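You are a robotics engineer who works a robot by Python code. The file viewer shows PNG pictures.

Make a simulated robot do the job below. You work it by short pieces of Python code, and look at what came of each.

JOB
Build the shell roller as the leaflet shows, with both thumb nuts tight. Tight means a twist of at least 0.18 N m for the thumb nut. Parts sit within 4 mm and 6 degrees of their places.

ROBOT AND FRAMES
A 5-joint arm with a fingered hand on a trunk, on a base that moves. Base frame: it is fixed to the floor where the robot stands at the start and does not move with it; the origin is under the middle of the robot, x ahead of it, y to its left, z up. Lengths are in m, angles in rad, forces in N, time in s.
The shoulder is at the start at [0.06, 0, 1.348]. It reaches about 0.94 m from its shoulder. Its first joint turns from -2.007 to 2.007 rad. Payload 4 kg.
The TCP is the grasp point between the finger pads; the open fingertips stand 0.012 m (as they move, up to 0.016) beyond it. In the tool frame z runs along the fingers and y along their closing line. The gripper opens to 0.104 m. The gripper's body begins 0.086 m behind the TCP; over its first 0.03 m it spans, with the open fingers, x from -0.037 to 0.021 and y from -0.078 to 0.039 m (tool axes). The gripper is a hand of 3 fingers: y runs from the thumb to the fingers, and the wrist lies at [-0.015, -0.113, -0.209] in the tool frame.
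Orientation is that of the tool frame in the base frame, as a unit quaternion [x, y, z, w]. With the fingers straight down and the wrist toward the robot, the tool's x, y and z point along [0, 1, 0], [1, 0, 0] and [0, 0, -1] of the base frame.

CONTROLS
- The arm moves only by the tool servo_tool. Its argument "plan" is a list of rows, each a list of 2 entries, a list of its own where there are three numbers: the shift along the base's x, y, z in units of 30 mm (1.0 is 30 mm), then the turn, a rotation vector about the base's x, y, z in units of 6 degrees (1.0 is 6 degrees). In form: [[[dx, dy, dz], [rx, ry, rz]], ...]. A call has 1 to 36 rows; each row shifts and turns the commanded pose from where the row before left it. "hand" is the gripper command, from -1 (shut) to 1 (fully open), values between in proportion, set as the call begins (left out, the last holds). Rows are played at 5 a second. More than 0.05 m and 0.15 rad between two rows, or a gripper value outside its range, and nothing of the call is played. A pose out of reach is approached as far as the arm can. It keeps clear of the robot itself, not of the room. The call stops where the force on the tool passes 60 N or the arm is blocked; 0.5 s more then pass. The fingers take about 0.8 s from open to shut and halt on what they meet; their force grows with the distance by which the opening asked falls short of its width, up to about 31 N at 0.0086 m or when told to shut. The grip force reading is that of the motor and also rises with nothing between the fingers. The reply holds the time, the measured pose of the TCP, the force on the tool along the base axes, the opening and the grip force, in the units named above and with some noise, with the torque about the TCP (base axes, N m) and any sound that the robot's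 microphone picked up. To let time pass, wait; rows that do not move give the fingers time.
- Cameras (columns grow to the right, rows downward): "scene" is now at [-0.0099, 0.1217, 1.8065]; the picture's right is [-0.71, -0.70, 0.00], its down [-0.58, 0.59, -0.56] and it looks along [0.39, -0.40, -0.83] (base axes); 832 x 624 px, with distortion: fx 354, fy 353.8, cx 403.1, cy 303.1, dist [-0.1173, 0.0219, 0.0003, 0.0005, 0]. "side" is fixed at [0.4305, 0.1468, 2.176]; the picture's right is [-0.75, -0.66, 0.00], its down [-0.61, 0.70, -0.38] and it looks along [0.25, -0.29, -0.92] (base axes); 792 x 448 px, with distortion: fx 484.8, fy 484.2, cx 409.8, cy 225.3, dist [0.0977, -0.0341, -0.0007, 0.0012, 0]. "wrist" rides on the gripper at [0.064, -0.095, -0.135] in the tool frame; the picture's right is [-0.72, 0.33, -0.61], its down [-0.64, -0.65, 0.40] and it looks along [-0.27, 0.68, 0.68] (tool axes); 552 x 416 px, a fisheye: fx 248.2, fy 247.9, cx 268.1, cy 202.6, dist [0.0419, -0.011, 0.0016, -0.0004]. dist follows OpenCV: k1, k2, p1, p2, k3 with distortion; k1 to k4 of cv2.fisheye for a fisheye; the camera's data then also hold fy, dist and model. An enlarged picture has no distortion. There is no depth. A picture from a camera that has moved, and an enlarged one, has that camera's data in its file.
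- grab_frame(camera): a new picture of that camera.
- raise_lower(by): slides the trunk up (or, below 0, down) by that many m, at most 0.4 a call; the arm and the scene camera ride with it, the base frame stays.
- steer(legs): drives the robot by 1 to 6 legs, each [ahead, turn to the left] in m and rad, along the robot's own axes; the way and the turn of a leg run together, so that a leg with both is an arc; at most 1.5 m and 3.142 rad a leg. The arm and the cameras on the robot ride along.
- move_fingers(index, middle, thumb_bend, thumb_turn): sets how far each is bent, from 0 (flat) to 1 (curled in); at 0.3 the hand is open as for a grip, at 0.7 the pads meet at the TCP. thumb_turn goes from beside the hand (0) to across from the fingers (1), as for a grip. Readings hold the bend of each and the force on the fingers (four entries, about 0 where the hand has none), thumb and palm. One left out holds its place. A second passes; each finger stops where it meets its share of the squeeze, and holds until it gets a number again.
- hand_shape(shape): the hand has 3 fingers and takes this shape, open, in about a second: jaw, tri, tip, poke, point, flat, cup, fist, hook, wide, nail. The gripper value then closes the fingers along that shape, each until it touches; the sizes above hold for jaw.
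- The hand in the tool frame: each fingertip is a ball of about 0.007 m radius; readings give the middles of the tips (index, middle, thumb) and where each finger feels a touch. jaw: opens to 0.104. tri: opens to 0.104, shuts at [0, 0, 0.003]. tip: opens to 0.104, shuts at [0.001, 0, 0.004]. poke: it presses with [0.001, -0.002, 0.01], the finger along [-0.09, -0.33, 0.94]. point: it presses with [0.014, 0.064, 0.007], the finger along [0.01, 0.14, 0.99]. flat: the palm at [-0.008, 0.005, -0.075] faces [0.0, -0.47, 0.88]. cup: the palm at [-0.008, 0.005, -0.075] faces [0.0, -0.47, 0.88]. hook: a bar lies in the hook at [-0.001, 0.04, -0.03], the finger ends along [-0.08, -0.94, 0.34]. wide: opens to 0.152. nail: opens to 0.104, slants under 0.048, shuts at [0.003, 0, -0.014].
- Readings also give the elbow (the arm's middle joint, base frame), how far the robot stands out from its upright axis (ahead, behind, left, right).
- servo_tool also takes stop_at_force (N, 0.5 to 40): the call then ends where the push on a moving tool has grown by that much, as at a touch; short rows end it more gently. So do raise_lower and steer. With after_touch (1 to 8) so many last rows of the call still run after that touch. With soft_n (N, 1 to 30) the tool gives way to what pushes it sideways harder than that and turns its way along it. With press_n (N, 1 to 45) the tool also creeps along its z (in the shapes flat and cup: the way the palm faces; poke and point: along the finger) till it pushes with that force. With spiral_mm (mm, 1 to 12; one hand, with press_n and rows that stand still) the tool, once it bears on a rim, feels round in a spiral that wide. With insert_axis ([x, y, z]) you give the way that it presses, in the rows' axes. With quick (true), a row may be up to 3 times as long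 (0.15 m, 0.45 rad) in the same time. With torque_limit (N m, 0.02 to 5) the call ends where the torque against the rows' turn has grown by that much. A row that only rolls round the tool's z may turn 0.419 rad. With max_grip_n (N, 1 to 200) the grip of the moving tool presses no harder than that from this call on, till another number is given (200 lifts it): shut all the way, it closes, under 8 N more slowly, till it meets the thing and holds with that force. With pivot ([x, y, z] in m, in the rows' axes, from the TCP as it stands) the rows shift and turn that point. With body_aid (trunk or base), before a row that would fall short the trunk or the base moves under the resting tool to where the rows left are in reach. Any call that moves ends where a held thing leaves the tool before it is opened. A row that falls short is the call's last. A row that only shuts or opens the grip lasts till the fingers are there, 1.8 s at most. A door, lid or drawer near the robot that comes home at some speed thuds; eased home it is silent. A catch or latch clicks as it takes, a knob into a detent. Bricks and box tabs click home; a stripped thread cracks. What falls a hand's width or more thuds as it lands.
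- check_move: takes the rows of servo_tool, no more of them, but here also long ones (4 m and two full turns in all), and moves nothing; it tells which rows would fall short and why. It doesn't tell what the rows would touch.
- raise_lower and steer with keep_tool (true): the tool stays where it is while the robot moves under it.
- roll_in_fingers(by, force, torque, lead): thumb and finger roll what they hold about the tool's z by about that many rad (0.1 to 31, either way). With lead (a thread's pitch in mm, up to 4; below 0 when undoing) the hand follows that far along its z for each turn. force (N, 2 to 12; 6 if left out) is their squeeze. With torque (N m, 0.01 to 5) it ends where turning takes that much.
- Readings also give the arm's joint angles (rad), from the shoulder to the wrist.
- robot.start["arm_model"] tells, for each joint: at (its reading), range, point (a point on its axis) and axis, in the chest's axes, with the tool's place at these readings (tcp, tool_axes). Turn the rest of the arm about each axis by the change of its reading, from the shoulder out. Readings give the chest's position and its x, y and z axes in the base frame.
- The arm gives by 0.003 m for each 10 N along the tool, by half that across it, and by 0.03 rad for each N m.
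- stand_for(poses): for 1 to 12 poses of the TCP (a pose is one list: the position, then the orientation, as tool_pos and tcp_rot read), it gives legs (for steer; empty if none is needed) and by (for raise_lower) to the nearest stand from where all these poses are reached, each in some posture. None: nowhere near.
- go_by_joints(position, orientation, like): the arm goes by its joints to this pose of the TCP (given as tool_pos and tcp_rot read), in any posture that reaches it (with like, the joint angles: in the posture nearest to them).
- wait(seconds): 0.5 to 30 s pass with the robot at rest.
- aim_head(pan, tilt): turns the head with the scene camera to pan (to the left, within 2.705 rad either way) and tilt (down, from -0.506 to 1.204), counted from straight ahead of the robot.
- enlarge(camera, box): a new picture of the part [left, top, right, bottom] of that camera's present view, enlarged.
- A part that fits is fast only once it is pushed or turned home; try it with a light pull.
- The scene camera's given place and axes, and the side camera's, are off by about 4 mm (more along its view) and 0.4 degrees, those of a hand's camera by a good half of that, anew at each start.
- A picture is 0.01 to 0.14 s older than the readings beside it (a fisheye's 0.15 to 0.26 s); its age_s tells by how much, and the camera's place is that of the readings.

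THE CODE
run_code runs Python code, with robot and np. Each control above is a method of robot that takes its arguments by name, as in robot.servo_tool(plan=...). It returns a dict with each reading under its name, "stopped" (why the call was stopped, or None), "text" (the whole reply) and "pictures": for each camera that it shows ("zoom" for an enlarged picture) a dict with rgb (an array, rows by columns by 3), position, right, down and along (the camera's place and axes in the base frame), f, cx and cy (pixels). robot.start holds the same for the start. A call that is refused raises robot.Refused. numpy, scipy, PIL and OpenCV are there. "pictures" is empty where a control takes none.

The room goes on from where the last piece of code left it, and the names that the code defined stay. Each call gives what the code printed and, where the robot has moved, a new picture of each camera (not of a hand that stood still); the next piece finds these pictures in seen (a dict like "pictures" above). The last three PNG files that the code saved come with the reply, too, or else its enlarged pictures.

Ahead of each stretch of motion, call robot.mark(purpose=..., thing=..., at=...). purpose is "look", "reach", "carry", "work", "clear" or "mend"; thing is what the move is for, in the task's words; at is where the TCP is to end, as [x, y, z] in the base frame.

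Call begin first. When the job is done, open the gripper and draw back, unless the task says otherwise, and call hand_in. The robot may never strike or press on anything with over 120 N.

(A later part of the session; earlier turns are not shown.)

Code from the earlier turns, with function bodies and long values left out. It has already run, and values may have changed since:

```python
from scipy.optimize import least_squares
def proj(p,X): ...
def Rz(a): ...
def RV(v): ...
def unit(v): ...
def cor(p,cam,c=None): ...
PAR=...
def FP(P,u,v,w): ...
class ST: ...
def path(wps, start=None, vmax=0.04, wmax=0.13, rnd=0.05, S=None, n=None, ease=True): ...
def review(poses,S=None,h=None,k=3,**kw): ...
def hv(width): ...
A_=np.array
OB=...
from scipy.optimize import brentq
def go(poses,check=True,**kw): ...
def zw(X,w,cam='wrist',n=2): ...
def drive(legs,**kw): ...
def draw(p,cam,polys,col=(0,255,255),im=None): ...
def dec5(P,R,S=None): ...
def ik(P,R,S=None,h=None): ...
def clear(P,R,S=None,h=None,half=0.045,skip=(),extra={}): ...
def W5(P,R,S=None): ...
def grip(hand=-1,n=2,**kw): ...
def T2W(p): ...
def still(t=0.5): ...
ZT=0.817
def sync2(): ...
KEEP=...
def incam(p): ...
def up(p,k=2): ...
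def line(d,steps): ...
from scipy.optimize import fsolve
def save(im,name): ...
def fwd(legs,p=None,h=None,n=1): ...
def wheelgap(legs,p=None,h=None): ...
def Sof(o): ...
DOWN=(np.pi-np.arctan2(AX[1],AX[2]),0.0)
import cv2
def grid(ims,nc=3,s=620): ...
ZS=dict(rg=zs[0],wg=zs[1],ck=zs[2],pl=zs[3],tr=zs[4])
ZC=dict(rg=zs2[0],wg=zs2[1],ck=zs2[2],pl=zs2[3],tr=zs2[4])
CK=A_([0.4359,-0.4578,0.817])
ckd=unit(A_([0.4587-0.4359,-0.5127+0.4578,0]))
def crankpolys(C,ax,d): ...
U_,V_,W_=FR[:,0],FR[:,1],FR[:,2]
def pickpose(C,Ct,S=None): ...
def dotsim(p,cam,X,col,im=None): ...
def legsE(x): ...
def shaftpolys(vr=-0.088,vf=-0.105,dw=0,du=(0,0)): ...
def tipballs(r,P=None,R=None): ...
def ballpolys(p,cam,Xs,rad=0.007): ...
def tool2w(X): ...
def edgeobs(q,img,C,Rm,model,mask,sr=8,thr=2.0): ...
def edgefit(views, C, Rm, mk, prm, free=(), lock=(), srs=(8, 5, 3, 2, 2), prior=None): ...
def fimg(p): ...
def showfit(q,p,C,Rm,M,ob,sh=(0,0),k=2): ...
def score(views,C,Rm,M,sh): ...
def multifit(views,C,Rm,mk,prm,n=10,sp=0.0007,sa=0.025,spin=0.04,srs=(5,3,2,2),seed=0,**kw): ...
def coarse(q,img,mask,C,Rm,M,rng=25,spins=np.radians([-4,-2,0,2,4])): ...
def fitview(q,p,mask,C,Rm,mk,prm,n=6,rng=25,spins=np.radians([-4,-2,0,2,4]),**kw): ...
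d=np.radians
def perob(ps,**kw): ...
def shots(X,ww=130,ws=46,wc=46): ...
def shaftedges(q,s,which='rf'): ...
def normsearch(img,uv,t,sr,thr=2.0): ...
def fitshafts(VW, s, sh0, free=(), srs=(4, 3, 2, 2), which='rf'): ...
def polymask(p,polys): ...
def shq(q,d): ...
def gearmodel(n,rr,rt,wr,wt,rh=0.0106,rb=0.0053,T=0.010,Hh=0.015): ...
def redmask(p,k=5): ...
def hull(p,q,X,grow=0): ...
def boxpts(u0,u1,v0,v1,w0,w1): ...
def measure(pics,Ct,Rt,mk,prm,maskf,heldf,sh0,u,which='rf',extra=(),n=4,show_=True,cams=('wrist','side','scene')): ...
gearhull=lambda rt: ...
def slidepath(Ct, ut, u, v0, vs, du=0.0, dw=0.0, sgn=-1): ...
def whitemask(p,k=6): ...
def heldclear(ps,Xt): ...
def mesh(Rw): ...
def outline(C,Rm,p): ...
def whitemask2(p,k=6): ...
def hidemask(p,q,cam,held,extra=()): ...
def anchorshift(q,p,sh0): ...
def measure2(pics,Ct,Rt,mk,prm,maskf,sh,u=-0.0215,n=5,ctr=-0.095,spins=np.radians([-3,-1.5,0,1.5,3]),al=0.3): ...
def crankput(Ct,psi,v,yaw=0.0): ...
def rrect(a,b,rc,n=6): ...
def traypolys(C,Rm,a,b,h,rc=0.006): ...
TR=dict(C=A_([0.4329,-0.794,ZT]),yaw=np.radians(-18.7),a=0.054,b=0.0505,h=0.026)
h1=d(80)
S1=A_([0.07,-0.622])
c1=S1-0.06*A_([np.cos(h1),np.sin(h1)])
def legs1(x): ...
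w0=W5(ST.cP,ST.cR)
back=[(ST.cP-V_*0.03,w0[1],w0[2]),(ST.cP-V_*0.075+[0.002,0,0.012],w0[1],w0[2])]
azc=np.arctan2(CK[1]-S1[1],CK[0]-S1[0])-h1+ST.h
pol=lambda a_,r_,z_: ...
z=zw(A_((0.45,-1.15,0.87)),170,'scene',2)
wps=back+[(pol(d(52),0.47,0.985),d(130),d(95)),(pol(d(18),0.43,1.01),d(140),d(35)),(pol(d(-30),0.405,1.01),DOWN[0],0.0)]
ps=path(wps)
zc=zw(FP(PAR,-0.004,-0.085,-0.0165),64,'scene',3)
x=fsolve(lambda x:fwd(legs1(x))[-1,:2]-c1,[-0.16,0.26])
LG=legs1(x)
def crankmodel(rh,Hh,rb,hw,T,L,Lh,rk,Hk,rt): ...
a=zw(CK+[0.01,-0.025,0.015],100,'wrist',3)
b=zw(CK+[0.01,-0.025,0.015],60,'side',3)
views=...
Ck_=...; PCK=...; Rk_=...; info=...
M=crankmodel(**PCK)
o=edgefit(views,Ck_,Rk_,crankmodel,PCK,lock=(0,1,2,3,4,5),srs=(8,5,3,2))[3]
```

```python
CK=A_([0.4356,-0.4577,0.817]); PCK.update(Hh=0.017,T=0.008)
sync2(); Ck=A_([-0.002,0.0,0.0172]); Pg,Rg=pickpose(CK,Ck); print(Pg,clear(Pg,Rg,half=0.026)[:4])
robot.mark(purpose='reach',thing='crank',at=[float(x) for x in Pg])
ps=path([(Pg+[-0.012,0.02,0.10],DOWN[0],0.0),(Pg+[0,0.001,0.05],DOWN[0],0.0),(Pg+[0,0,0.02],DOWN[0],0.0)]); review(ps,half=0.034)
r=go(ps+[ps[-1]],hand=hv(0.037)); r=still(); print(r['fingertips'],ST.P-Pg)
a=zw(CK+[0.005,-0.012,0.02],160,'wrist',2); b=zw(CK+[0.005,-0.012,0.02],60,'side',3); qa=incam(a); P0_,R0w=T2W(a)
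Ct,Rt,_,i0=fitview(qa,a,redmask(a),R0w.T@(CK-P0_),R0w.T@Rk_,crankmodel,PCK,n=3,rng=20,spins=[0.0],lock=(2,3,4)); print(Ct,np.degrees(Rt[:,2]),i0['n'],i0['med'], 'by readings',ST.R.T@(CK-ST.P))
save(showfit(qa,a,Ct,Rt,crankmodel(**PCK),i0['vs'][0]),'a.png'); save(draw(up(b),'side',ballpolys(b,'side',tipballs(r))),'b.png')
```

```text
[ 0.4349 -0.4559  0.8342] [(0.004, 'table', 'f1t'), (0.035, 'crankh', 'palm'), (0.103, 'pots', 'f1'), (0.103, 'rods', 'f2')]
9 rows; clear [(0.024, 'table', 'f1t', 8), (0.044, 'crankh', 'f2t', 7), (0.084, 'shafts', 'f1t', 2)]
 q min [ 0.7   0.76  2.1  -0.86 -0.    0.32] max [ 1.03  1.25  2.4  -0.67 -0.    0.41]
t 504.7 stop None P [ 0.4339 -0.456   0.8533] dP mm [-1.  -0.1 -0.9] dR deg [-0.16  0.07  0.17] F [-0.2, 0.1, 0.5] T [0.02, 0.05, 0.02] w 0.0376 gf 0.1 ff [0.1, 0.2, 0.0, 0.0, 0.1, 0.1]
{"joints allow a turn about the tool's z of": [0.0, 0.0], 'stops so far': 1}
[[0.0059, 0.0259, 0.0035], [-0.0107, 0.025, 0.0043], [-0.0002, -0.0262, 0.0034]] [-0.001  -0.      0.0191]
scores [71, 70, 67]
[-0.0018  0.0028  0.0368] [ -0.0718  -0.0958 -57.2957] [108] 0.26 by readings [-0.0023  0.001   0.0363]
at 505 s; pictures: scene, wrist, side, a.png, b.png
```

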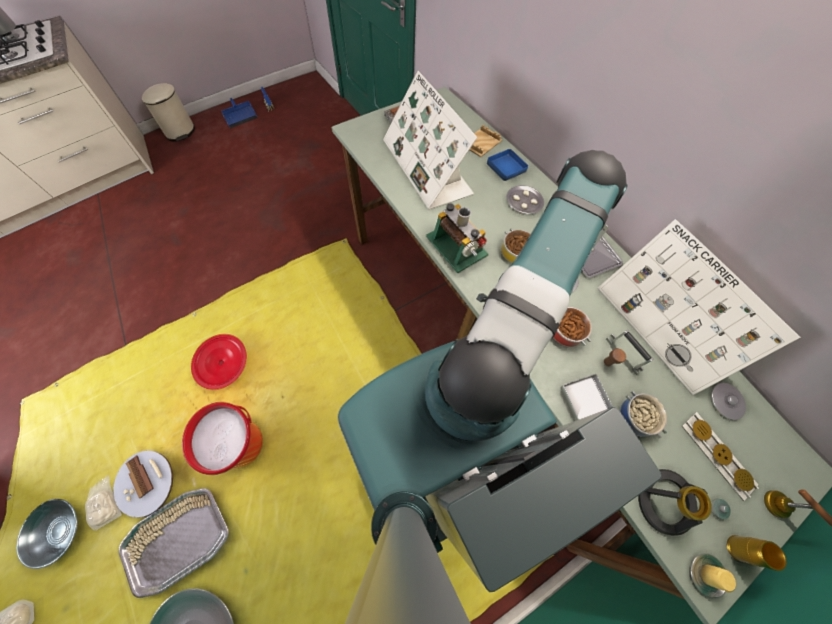

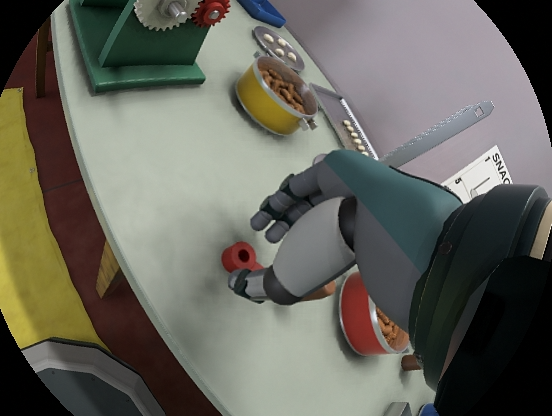

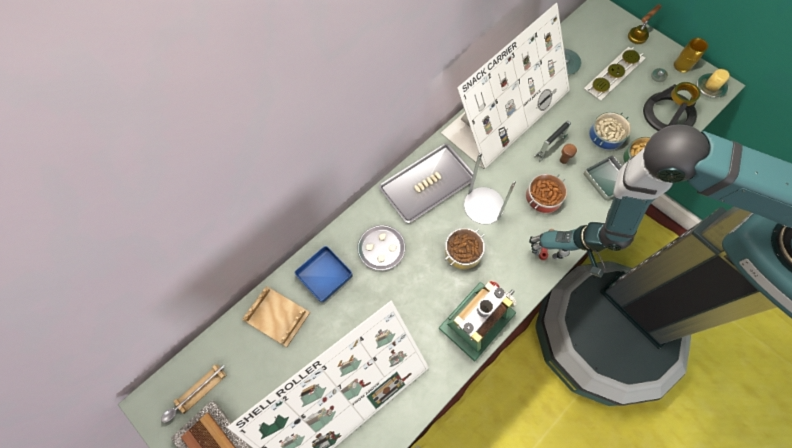

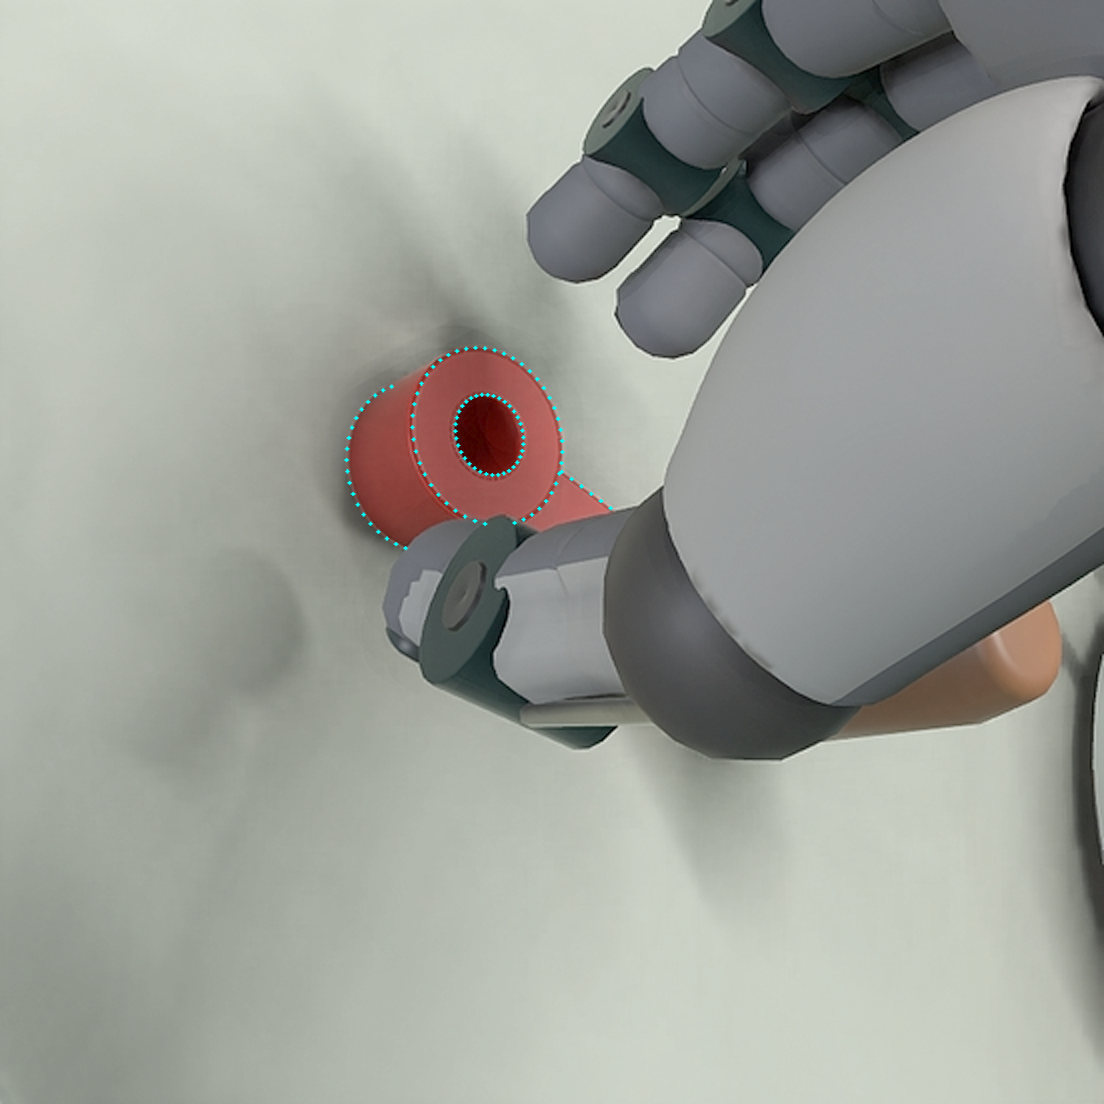

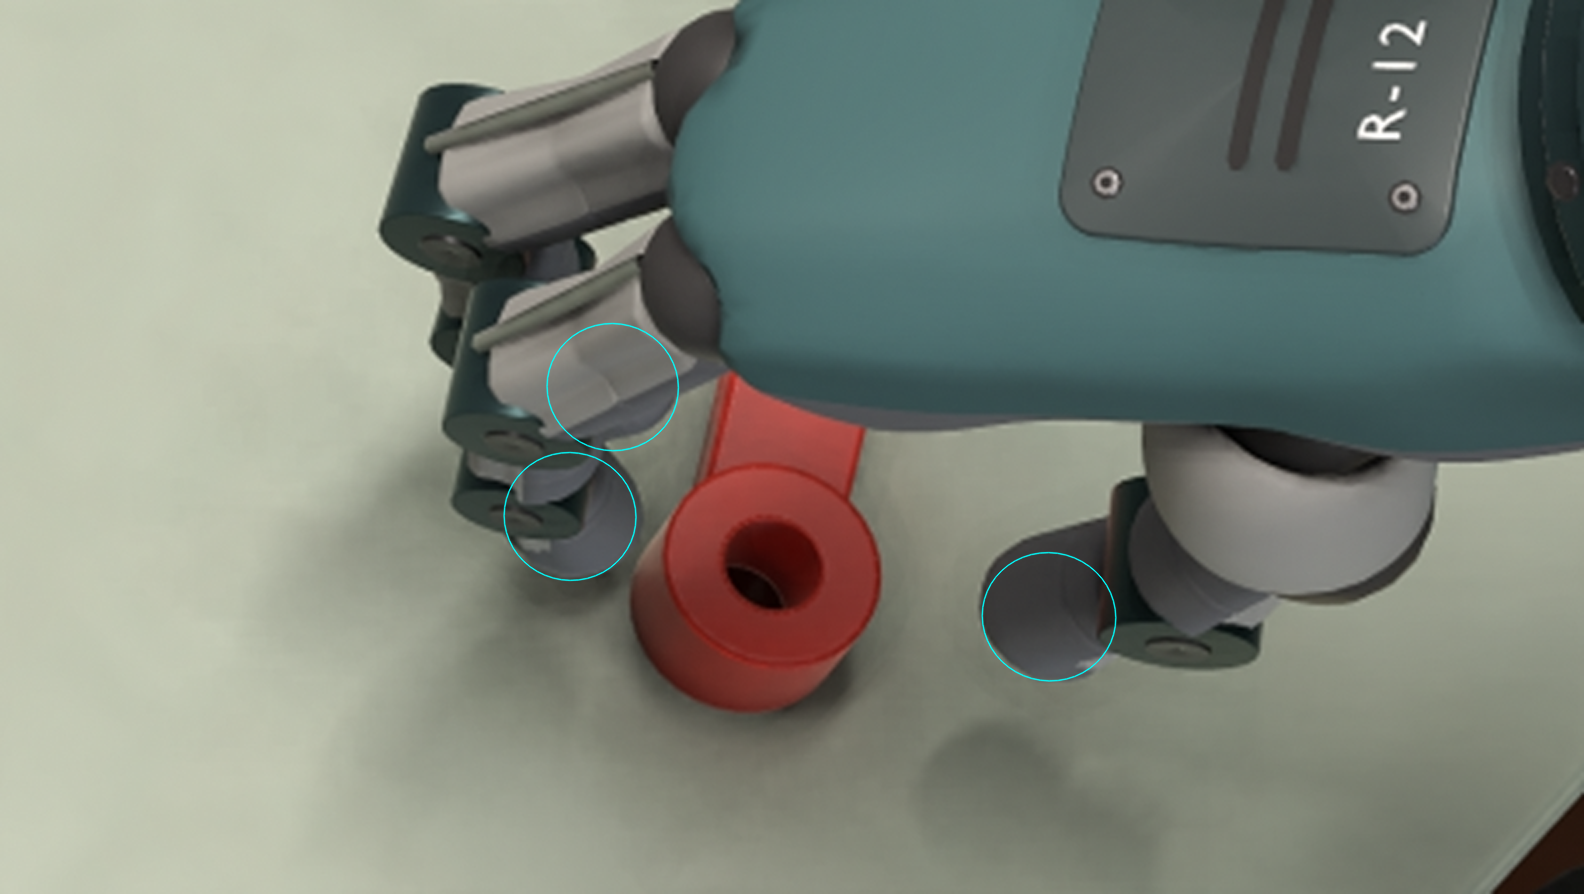

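```python
r=go(line(None,[[0.0005,0.0002,-0.007],[0.0005,0.0002,-0.007],[0,0,-0.004],[0,0,-0.002],[0,0,0]])); print(ST.P-Pg,r.get('touch'))
r=grip(-1,4,max_grip_n=22); print(r.get('touch'),r['finger forces'])
a=zw(CK+[0.002,-0.005,0.012],130,'wrist',2); b=zw(CK+[0.005,-0.012,0.02],60,'side',3); qa=incam(a); P0_,R0w=T2W(a)
Ct,Rt,_,i0=fitview(qa,a,redmask(a),R0w.T@(CK-P0_),R0w.T@Rk_,crankmodel,PCK,n=4,rng=20,spins=[0.0]); print(Ct,np.degrees(Rt[:,2]),np.degrees(Rt[:,0]),i0['n'],i0['med'], 'by readings',ST.R.T@(CK-ST.P))
save(showfit(qa,a,Ct,Rt,crankmodel(**PCK),i0['vs'][0]),'a.png'); save(up(b)['rgb'],'b.png')
```

```text
t 506.2 stop None P [ 0.436  -0.4544  0.8346] dP mm [0.1 1.1 0.4] dR deg [-0.03  0.29  0.17] F [0.5, -0.2, -0.6] T [0.02, 0.0, 0.01] w 0.0376 gf 0.2 ff [0.0, 0.0, 0.0, 0.0, 0.0, 0.0]
{"joints allow a turn about the tool's z of": [0.0, 0.0], 'stops so far': 1}
[0.0011 0.0015 0.0004] None
t 507.8 stop None P [ 0.436  -0.4545  0.8348] dP mm [0.1 1.  0.6] dR deg [0.   0.13 0.17] F [-0.3, -1.1, -0.1] T [-0.01, 0.0, -0.04] w 0.0174 gf 15.5 ff [8.2, 5.3, 0.0, 0.0, 12.7, 0.1]
{'mean force': [0.16, 0.32, 0.07], 'touch': [[0.0039, 0.0099, 0.0038], [-0.0077, 0.01, 0.004], [-0.0014, -0.0132, 0.0035]], "joints allow a turn about the tool's z of": [0.0, 0.0], 'stops so far': 1}
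tips [[0.0062, 0.0143, 0.0046], [-0.0115, 0.0144, 0.0042], [-0.0005, -0.0171, 0.0028]] bend [0.65, 0.65, 0.62, 1.0]
[[0.0039, 0.0099, 0.0038], [-0.0077, 0.01, 0.004], [-0.0014, -0.0132, 0.0035]] [8.2, 5.3, 0.0, 0.0, 12.7, 0.1]
scores [54, 49, 49, 44]
[-0.0028  0.0012  0.0173] [  0.1192  -1.4525 -57.2772] [-57.2955  -0.1437  -0.1156] [84] 0.26 by readings [-0.0028 -0.0015  0.0178]
at 508 s; pictures: scene, wrist, side, a.png, b.png
```

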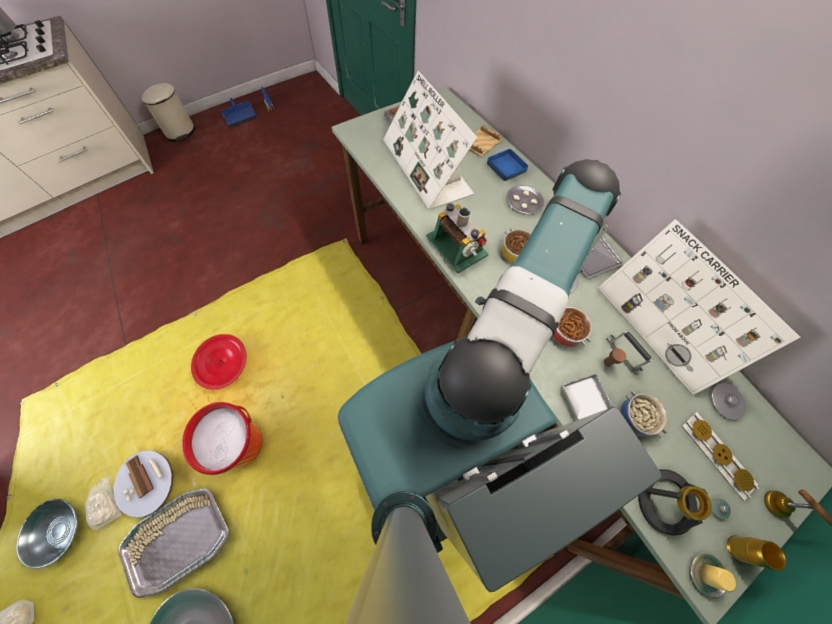

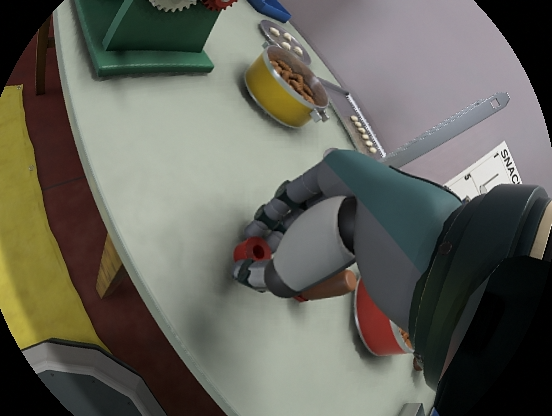

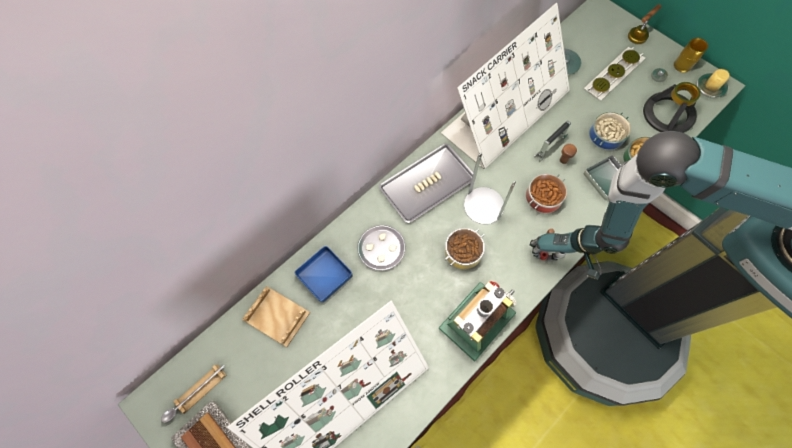

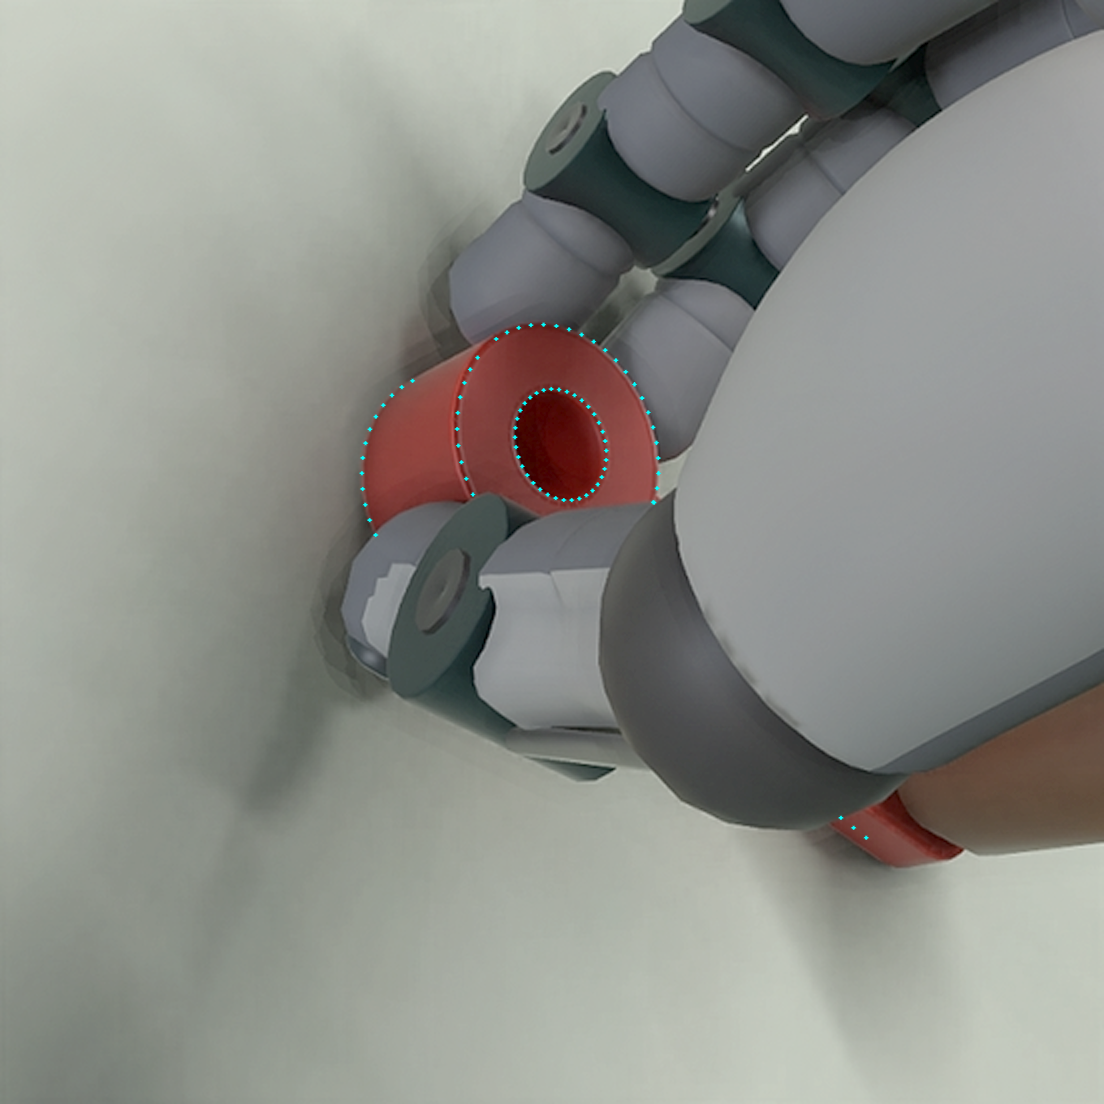

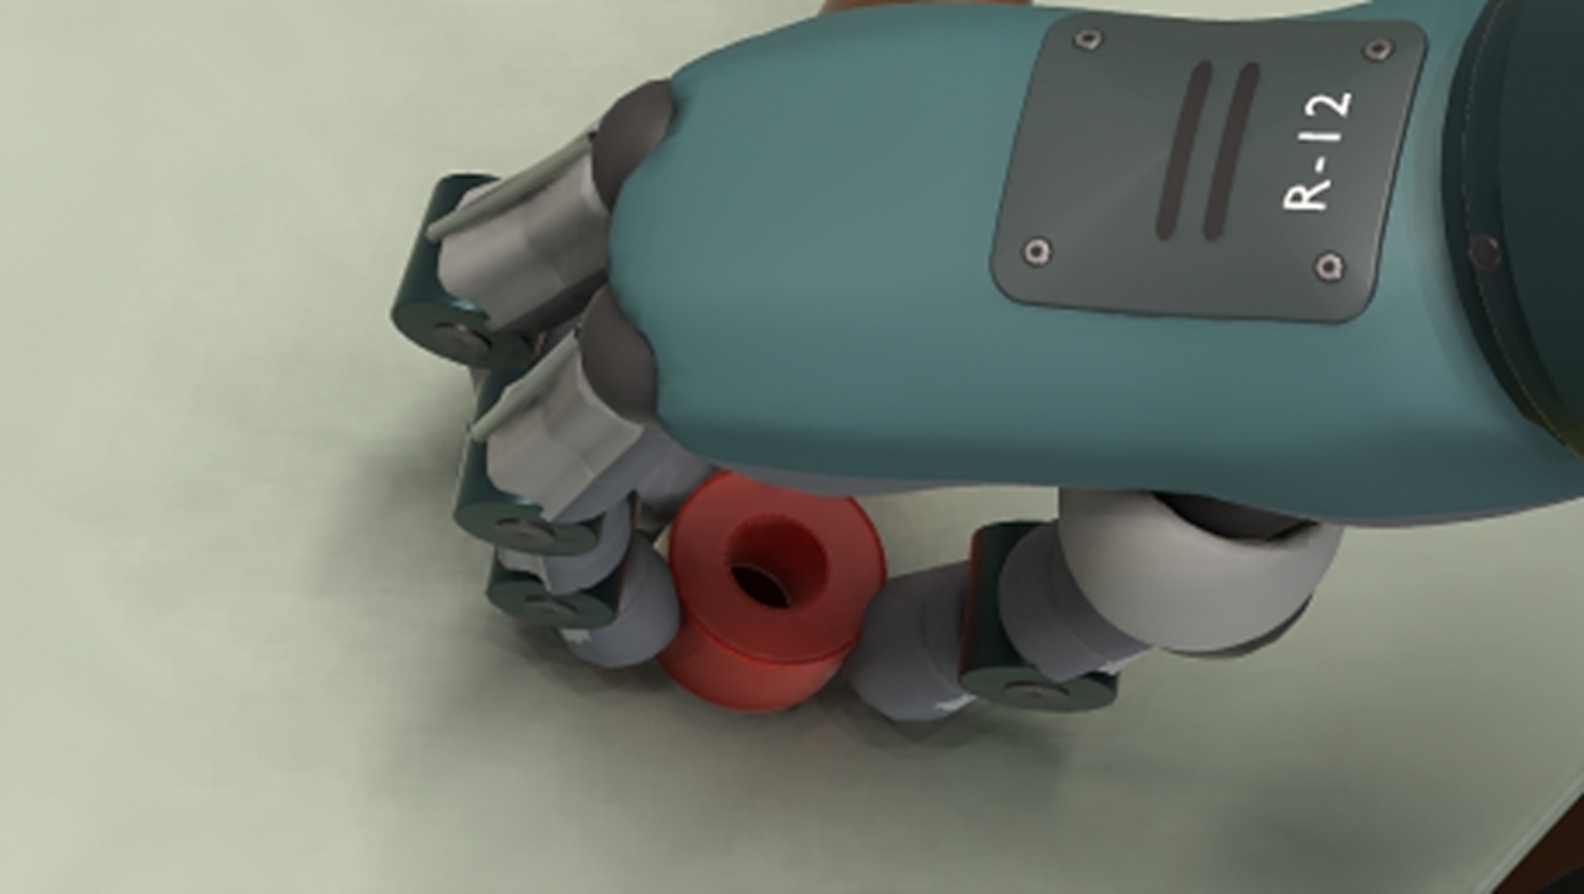

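```python
OB.pop('crankh',None)
Ctk=A_([-0.0028,-0.0008,0.0168]); Rtk=np.c_[[-1,0,0],[0,1,0],[0,0,-1.]]
hd=A_([np.cos(ST.h),np.sin(ST.h),0])
Pm,Rm_=crankput(Ctk,0.0,-0.092)
t=brentq(lambda t:dec5(Pm,Rm_,ST.S-t*hd)[3],0.05,0.45); S2=ST.S-t*hd; print(t,S2,np.degrees(ik(Pm,Rm_,S2,ST.h)[0]),ik(Pm,Rm_,S2,ST.h)[3],wheelgap([[-t,0]]))
Pf,Rf=crankput(Ctk,0.0,-0.0856); print(np.degrees(ik(Pf,Rf,S2,ST.h)[0]),ik(Pf,Rf,S2,ST.h)[3:],clear(Pf,Rf,S2,ST.h,half=0.017)[:5])
Pi=A_([0.475,-0.405,0.985])
wps=[(ST.cP+[0,0,0.05],DOWN[0],0.0),(A_([0.455,-0.435,0.94]),d(135),d(30)),(Pi,d(113),d(80))]
ps=path(wps); review(ps,half=0.017); 
ckpts=lambda Ct,Rt: Ct+A_([[0,0,0],[0.03,0,0],[0.068,0.008,0],[0.068,-0.008,0],[0.068,0,0.056],[0.052,0,0.056]])@Rt.T
heldclear(ps,ckpts(Ctk,Rtk)); print([round(float((P_+ckpts(Ctk,Rtk)@R_.T)[:,2].min()),3) for P_,R_ in ps])
for f in np.linspace(0,1,5): print(clear(ps[-1][0]-f*t*hd,ps[-1][1],ST.S-f*t*hd,half=0.017)[:2],end=' ')
heldclear([(ps[-1][0]-f*t*hd,ps[-1][1]) for f in np.linspace(0,1,8)],ckpts(Ctk,Rtk))
```

```text
0.25302002656427397 [ 0.0163 -0.8659  1.348 ] [ 29.4568 105.9966  52.9873 -68.9839  90.    ] 0.6545657799913607 (array([0.153]), array([0.214]))
[ 29.0001 106.6208  51.1739 -67.7947  90.    ] (np.float64(0.6583197940536167), np.float64(-0.007970366637674824)) [(0.003, 'shafts', 'thumb'), (0.006, 'wgear', 'thumb'), (0.009, 'rgear', 'f1t'), (0.021, 'frame', 'f1t'), (0.027, 'caps', 'f1t')]
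16 rows; clear [(0.017, 'table', 'f1t', 0), (0.081, 'rods', 'f1', 14), (0.105, 'pots', 'f1', 0)]
 q min [ 1.01  1.08  2.08 -1.53 -0.    0.36] max [ 1.04  1.28  2.28 -0.85  1.4   0.42]
held [(0.068, 'pots', 0), (0.122, 'shafts', 15), (0.133, 'rgear', 15), (0.138, 'wgear', 15), (0.139, 'nuts', 15), (0.141, 'caps', 15), (0.143, 'rods', 0)]
[0.83, 0.855, 0.875, 0.882, 0.888, 0.894, 0.897, 0.899, 0.9, 0.901, 0.902, 0.905, 0.907, 0.91, 0.912, 0.913]
[(0.081, 'rods', 'f1'), (0.119, 'shafts', 'thumb')] [(0.093, 'rods', 'f1'), (0.106, 'pots', 'f2')] [(0.094, 'pots', 'f2'), (0.132, 'rods', 'f1')] [(0.094, 'pots', 'f2'), (0.146, 'table', 'f2t')] [(0.102, 'pots', 'f2t'), (0.127, 'plunger', 'f2')] held [(0.068, 'pots', 5), (0.097, 'tray', 7), (0.122, 'shafts', 0), (0.133, 'rgear', 0), (0.138, 'rods', 1), (0.138, 'wgear', 0), (0.139, 'nuts', 0)]
at 508 s; pictures: none, as the robot has not moved
```

```python
robot.mark(purpose='carry',thing='crank',at=[float(x) for x in Pf])
r=go(ps); print(r.get('touch'),r['finger forces'],r['fingertips'])
a=zw(tool2w([-0.012,0,0.004]),150,'wrist',2); b=zw(tool2w([-0.02,0,0.0]),70,'side',3); qa=incam(a)
Ct1,Rt1,_,i0=fitview(qa,a,redmask(a),Ct,Rt,crankmodel,PCK,n=6,rng=20); print(Ct1,np.degrees(Rt1[:,2]),np.degrees(Rt1[:,0]),i0['n'],i0['med'])
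save(showfit(qa,a,Ct1,Rt1,crankmodel(**PCK),i0['vs'][0]),'a.png'); save(draw(up(b),'side',crankpolys(tool2w(Ct1),ST.R@Rt1[:,2],ST.R@Rt1[:,0])),'b.png')
```

```text
t 511.5 stop None P [ 0.4749 -0.4039  0.9845] dP mm [-0.1  1.1 -0.5] dR deg [0.07 0.25 0.1 ] F [-0.4, -0.2, -0.6] T [0.0, 0.02, -0.01] w 0.0168 gf 16.0 ff [8.3, 6.9, 0.1, 0.0, 13.3, 0.1]
{'touch': [[0.0041, 0.0093, 0.0039], [-0.0078, 0.0114, 0.0043], [-0.0017, -0.0127, 0.0025]], "joints allow a turn about the tool's z of": [0.0, 0.0], 'stops so far': 1}
[[0.0041, 0.0093, 0.0039], [-0.0078, 0.0114, 0.0043], [-0.0017, -0.0127, 0.0025]] [8.3, 6.9, 0.1, 0.0, 13.3, 0.1] [[0.0062, 0.0143, 0.0046], [-0.0115, 0.0144, 0.0042], [-0.0006, -0.0181, 0.0014]]
scores [50, 49, 49, 47, 46, 45]
[-0.003   0.0018  0.0184] [ -4.4615  -0.0823 -57.1218] [-56.8999   5.0516   4.4369] [83] 0.27
at 511 s; pictures: scene, wrist, side, a.png, b.png
```

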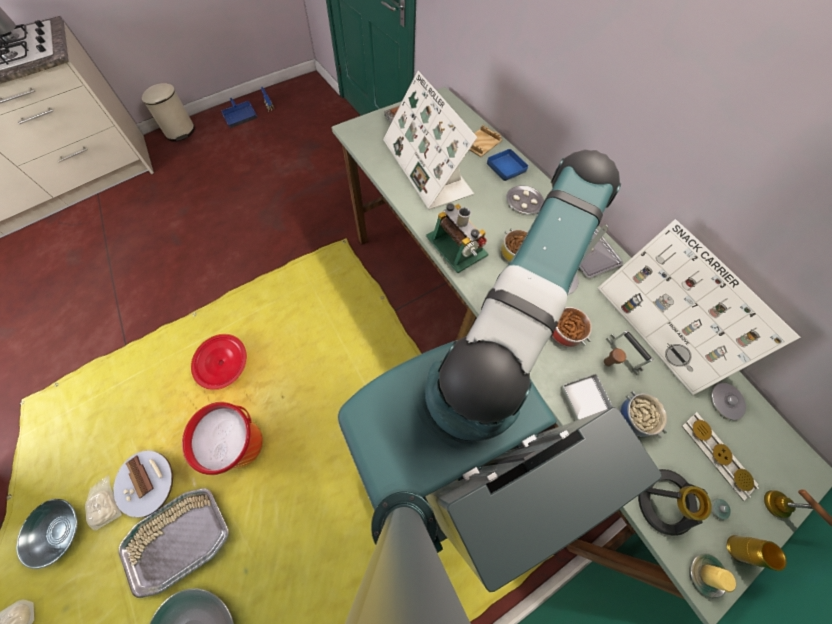

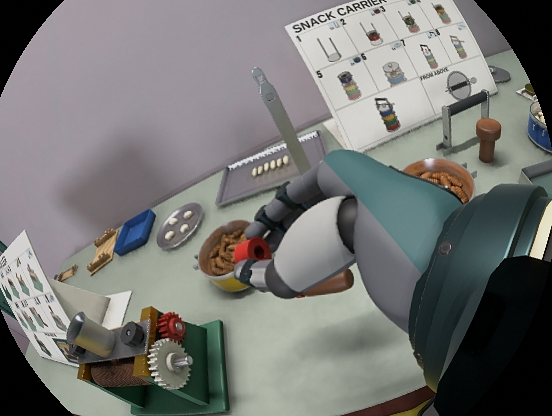

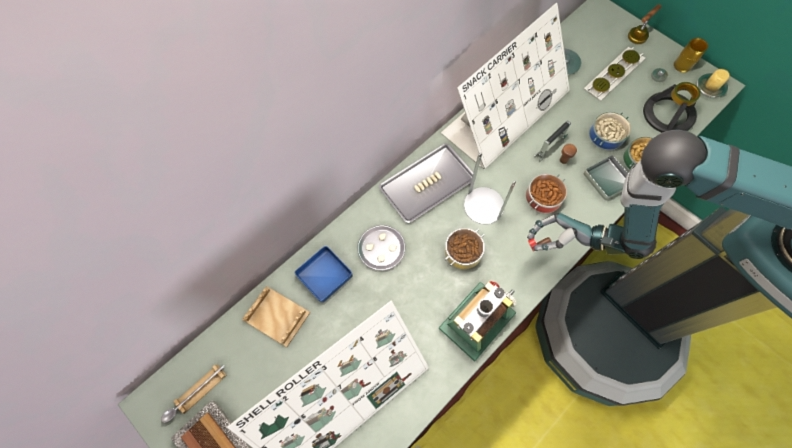

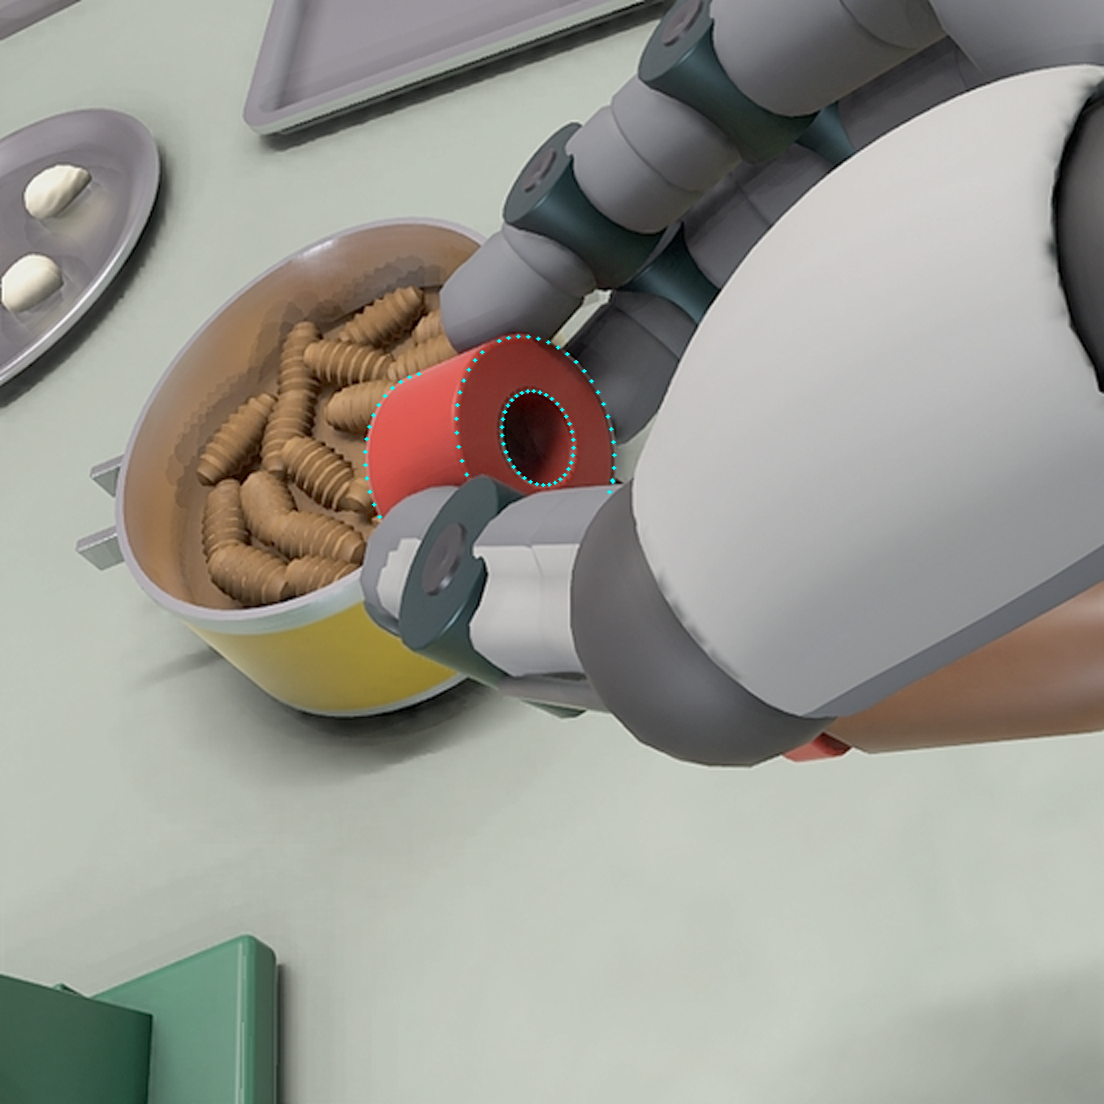

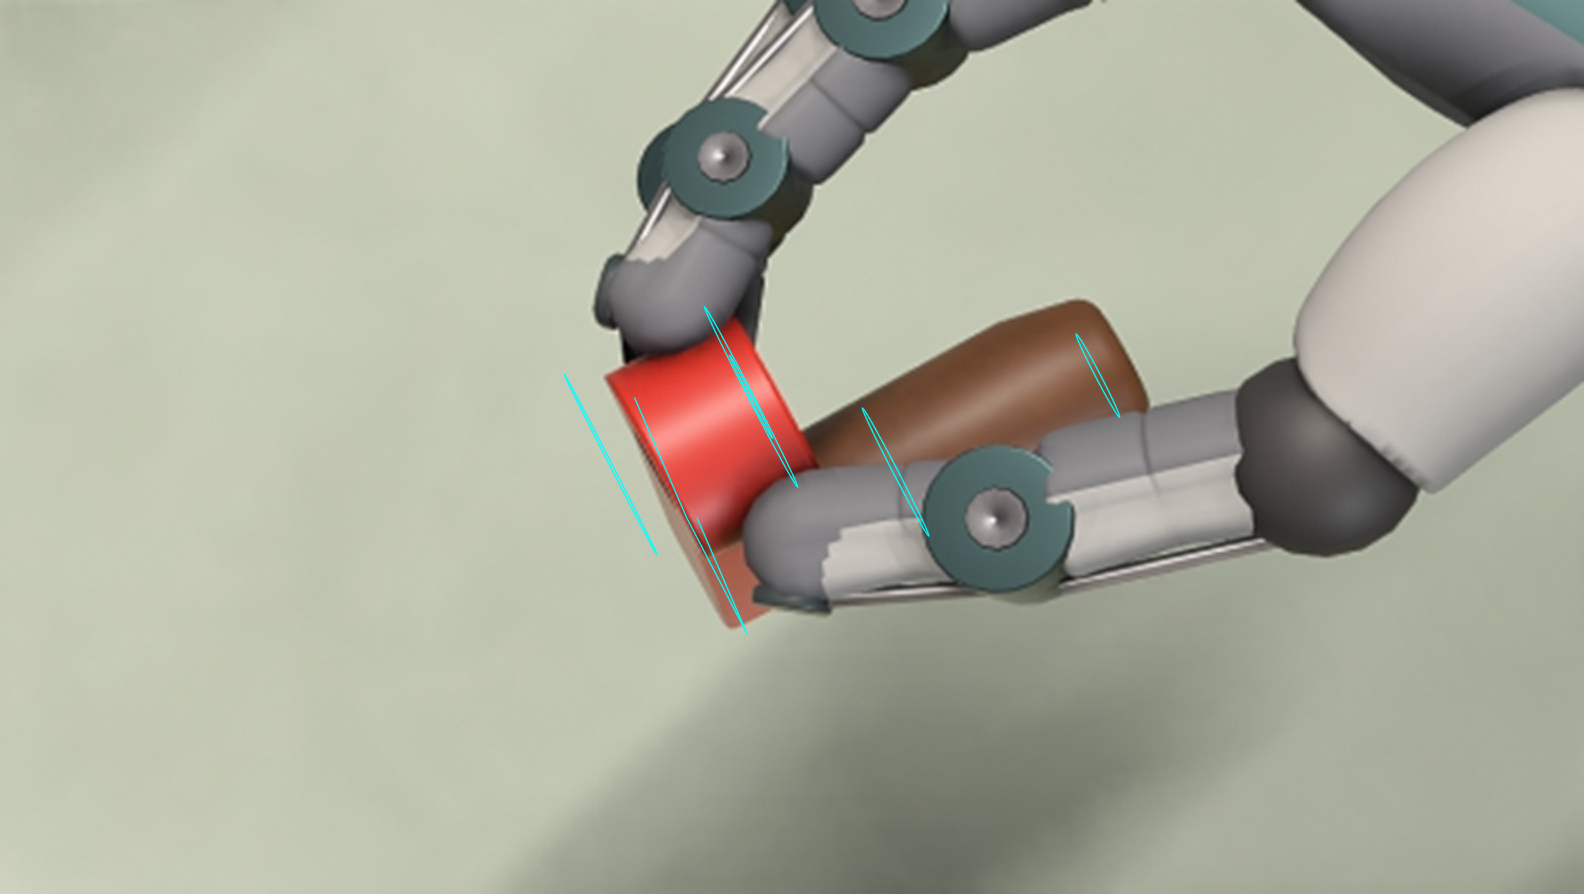

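```python
def crankmask(p,k=6):
    a=p['rgb'].astype(int); m=((a[...,0]>1.22*a[...,1])&(a[...,0]-a[...,1]>12)&(a[...,1]<2.2*a[...,2]+6)).astype(np.uint8); return cv2.dilate(cv2.erode(m,np.ones((2,2),np.uint8)),np.ones((k,k),np.uint8))
PH=dict(Lh=0.0595,r0=0.0073,r1=0.009,z1=0.044,r2=0.0072,z2=0.054,rt=0.0055,Hk=0.0562)
def crankview(o,ph):
    p,t,ins0=crankmodel(**dict(PCK,rk=0.0066,Hk=0.055)); P2=[];T2=[]
    def sil(cx,ra,za,rb_,zb,k):
        for f in np.linspace(0.08,0.92,k):
            z=za+(zb-za)*f; r_=ra+(rb_-ra)*f; dv=o-A_([cx,0,z]); hz=np.hypot(dv[0],dv[1]); cs_=np.clip((r_+(rb_-ra)/(zb-za)*dv[2])/hz,-1,1); a0=np.arctan2(dv[1],dv[0])
            for sg in(-1,1):
                a_=a0+sg*np.arccos(cs_); e=A_([np.cos(a_),np.sin(a_),0]); P2.append(A_([cx,0,z])+r_*e); T2.append(unit(e*(rb_-ra)+[0,0,zb-za]))
    sil(0,PCK['rh'],0,PCK['rh'],PCK['Hh'],10); sil(ph['Lh'],ph['r0'],0.009,ph['r1'],ph['z1'],18); sil(ph['Lh'],ph['r1'],ph['z1'],ph['r2'],ph['z2'],5)
    for a_ in np.linspace(0,2*np.pi,28,endpoint=False):
        e=A_([np.cos(a_),np.sin(a_),0]); dv=unit(o-A_([ph['Lh'],0,ph['Hk']])); 
        P2.append(A_([ph['Lh'],0,ph['Hk']-0.0008])+0.0066*e); T2.append(A_([-e[1],e[0],0])*(1 if (e@dv<-0.45*np.hypot(dv[0],dv[1]) and dv[2]>0) or (dv[2]<=0 and e@dv>0.45*np.hypot(dv[0],dv[1])) else 1e-6))
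    return np.r_[p,P2],np.r_[t,T2],ins0
def fitcrank(views,C,Rm,ph,free=(),lock=(),srs=(6,4,3,2,2)):
    C=A_(C).copy(); Rm=Rm.copy(); ph=dict(ph); sh=np.zeros((len(views),2))
    for sr in srs:
        os_=[Rm.T@(v[0]['position']-C) for v in views]; Ms=[crankview(o,ph) for o in os_]
        vs=[edgeobs(shq(q,sh[k]),img,C,Rm,Ms[k],mask,sr) for k,(q,img,mask,al) in enumerate(views)]
        def res(x):
            p=dict(ph); p.update({k:ph[k]+x[6+i]*1e-3 for i,k in enumerate(free)}); Rn=RV(x[3:6]*0.02)@Rm; s_=sh+x[6+len(free):].reshape(-1,2); out=[]
            for k,((q,img,mask,al),(idx,m,nn)) in enumerate(zip(views,vs)):
                pts=crankview(os_[k],p)[0] if free else Ms[k][0]
                out+=[((proj(q,C+x[:3]*1e-3+pts[idx]@Rn.T)+s_[k]-m)*nn).sum(1),s_[k]/max(al,1e-3)*0.7]
            return np.concatenate(out+[x[list(lock)]*1e3,x[6:6+len(free)]*0.5])
        so=least_squares(res,np.zeros(6+len(free)+2*len(views)),loss='soft_l1',f_scale=0.5); x=so.x
        C=C+x[:3]*1e-3; Rm=RV(x[3:6]*0.02)@Rm; ph.update({k:ph[k]+x[6+i]*1e-3 for i,k in enumerate(free)}); sh=sh+x[6+len(free):].reshape(-1,2)
    sc=float(np.exp(-0.5*(so.fun/0.4)**2).sum())
    return C,Rm,ph,dict(n=[len(v[0]) for v in vs],med=round(float(np.median(np.abs(so.fun))),2),sh=sh.round(1).tolist(),vs=vs,Ms=Ms,score=sc)
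pics0=[(ZS['ck'],'side'),(ZC['ck'],'scene'),(KEEP['ck2'],'wrist')]
views=[(cor(p,cm),fimg(p),crankmask(p),8) for p,cm in pics0]
C0_,R0_,PH,inf=fitcrank(views,CK,Rk_,PH,lock=(2,3,4),srs=(7,5))
C0_,R0_,PH,inf=fitcrank([(shq(v[0],s_),)+v[1:] for v,s_ in zip(views,inf['sh'])],C0_,R0_,PH,free=('Lh','r0','r1','z1','r2','Hk'),lock=(2,3,4),srs=(5,4,3,2)); print({k:round(float(v),5) for k,v in PH.items()},inf['n'],inf['med'],inf['sh'])
a2=zw(tool2w([-0.03,0,-0.005]),190,'wrist',2)
def crankjoint(pics,cams,Cw,Rw,shs,als,n=8,seed=1):
    vw=[(shq(cor(p,cm),s_),fimg(p),crankmask(p),al) for p,cm,s_,al in zip(pics,cams,shs,als)]; rg=np.random.default_rng(seed); best=[]
    for i in range(n):
        k=min(i,1); o=fitcrank(vw,Cw+k*rg.normal(0,0.0007,3),RV(k*rg.normal(0,0.025,3))@Rw,PH,srs=(10,7,4,3,2)); best.append(o)
    best.sort(key=lambda o:-o[3]['score']); print('scores',[round(o[3]['score']) for o in best]); C,Rm,_,inf=best[0]
    ims=[]
    for k,p in enumerate(pics):
        im=showfit(vw[k][0],p,C,Rm,inf['Ms'][k],inf['vs'][k],inf['sh'][k]); s=min(im.shape[:2]); cx=int(proj(vw[k][0],C+0.02*Rm[:,0]+0.015*Rm[:,2])[0]*2); x0=int(np.clip(cx-s//2,0,im.shape[1]-s)); ims.append(im[:s,x0:x0+s])
    save(grid(ims,2,950),'a.png'); print(inf['n'],inf['med'],inf['sh']); return C,Rm
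Cj,Rj=crankjoint((a2,a,b),('wrist','wrist','side'),tool2w(Ct1+A_([0,-0.001,-0.001])),ST.R@Rt1,[(0,0)]*3,(8,8,8))
print(ST.R.T@(Cj-ST.P),np.degrees(ST.R.T@Rj[:,2]),np.degrees(ST.R.T@Rj[:,0]))
```

```text
{'Lh': 0.05936, 'r0': 0.00732, 'r1': 0.01016, 'z1': 0.04277, 'r2': 0.0072, 'z2': 0.054, 'rt': 0.0055, 'Hk': 0.05798} [252, 230, 190] 0.26 [[2.0, 0.7], [-1.0, 1.6], [1.4, 0.1]]
scores [164, 160, 154, 154, 154, 154, 153, 152]
[99, 95, 54] 0.3 [[1.0, -1.2], [1.5, -1.3], [10.5, 5.4]]
[-0.0026  0.0011  0.0168] [ -4.8823   0.6894 -57.0832] [-56.9879   3.3229   4.9142]
at 511 s; pictures: a.png
```

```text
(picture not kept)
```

```python
def crankjoint(pics,cams,Cw,Rw,shs,als,n=2,seed=1,spins=(0,),sp=0.0005,sa=0.015,srs=(9,6,4,3,2)):
    vw=[(shq(cor(p,cm),s_),fimg(p),crankmask(p),al) for p,cm,s_,al in zip(pics,cams,shs,als)]; rg=np.random.default_rng(seed); best=[]
    for s_ in spins:
        for i in range(n):
            k=min(i,1); best.append(fitcrank(vw,Cw+k*rg.normal(0,sp,3),RV(k*rg.normal(0,sa,3))@Rw@Rz(np.radians(s_)),PH,srs=srs))
    best.sort(key=lambda o:-o[3]['score']); print('scores',[round(o[3]['score']) for o in best]); C,Rm,_,inf=best[0]
    ims=[]
    for k,p in enumerate(pics):
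        im=showfit(vw[k][0],p,C,Rm,inf['Ms'][k],inf['vs'][k],inf['sh'][k]); s=min(im.shape[:2]); cx=int(proj(vw[k][0],C+0.02*Rm[:,0]+0.015*Rm[:,2])[0]*2); x0=int(np.clip(cx-s//2,0,im.shape[1]-s)); ims.append(im[:s,x0:x0+s])
    save(grid(ims,len(ims),1980//len(ims)),'a.png'); print(inf['n'],inf['med'],inf['sh']); return C,Rm
Cj,Rj=crankjoint((a2,b),('wrist','side'),Cj,Rj,[(1,-1.2),(10,5)],(8,8),spins=(-8,-6,-4,-2,2,4,6))
Ctk,Rtk=ST.R.T@(Cj-ST.P),ST.R.T@Rj; print(Ctk,np.degrees(Rtk[:,2]),np.degrees(Rtk[:,0]))
```

```text
scores [128, 121, 111, 109, 108, 105, 104, 104, 104, 104, 100, 100, 97, 94]
[105, 113] 0.38 [[-17.5, 8.5], [-3.7, 20.6]]
[-0.0056  0.0062  0.0136] [ -4.1164  -1.9692 -57.1138] [-56.9855  -4.1699   4.2509]
at 511 s; pictures: a.png
```

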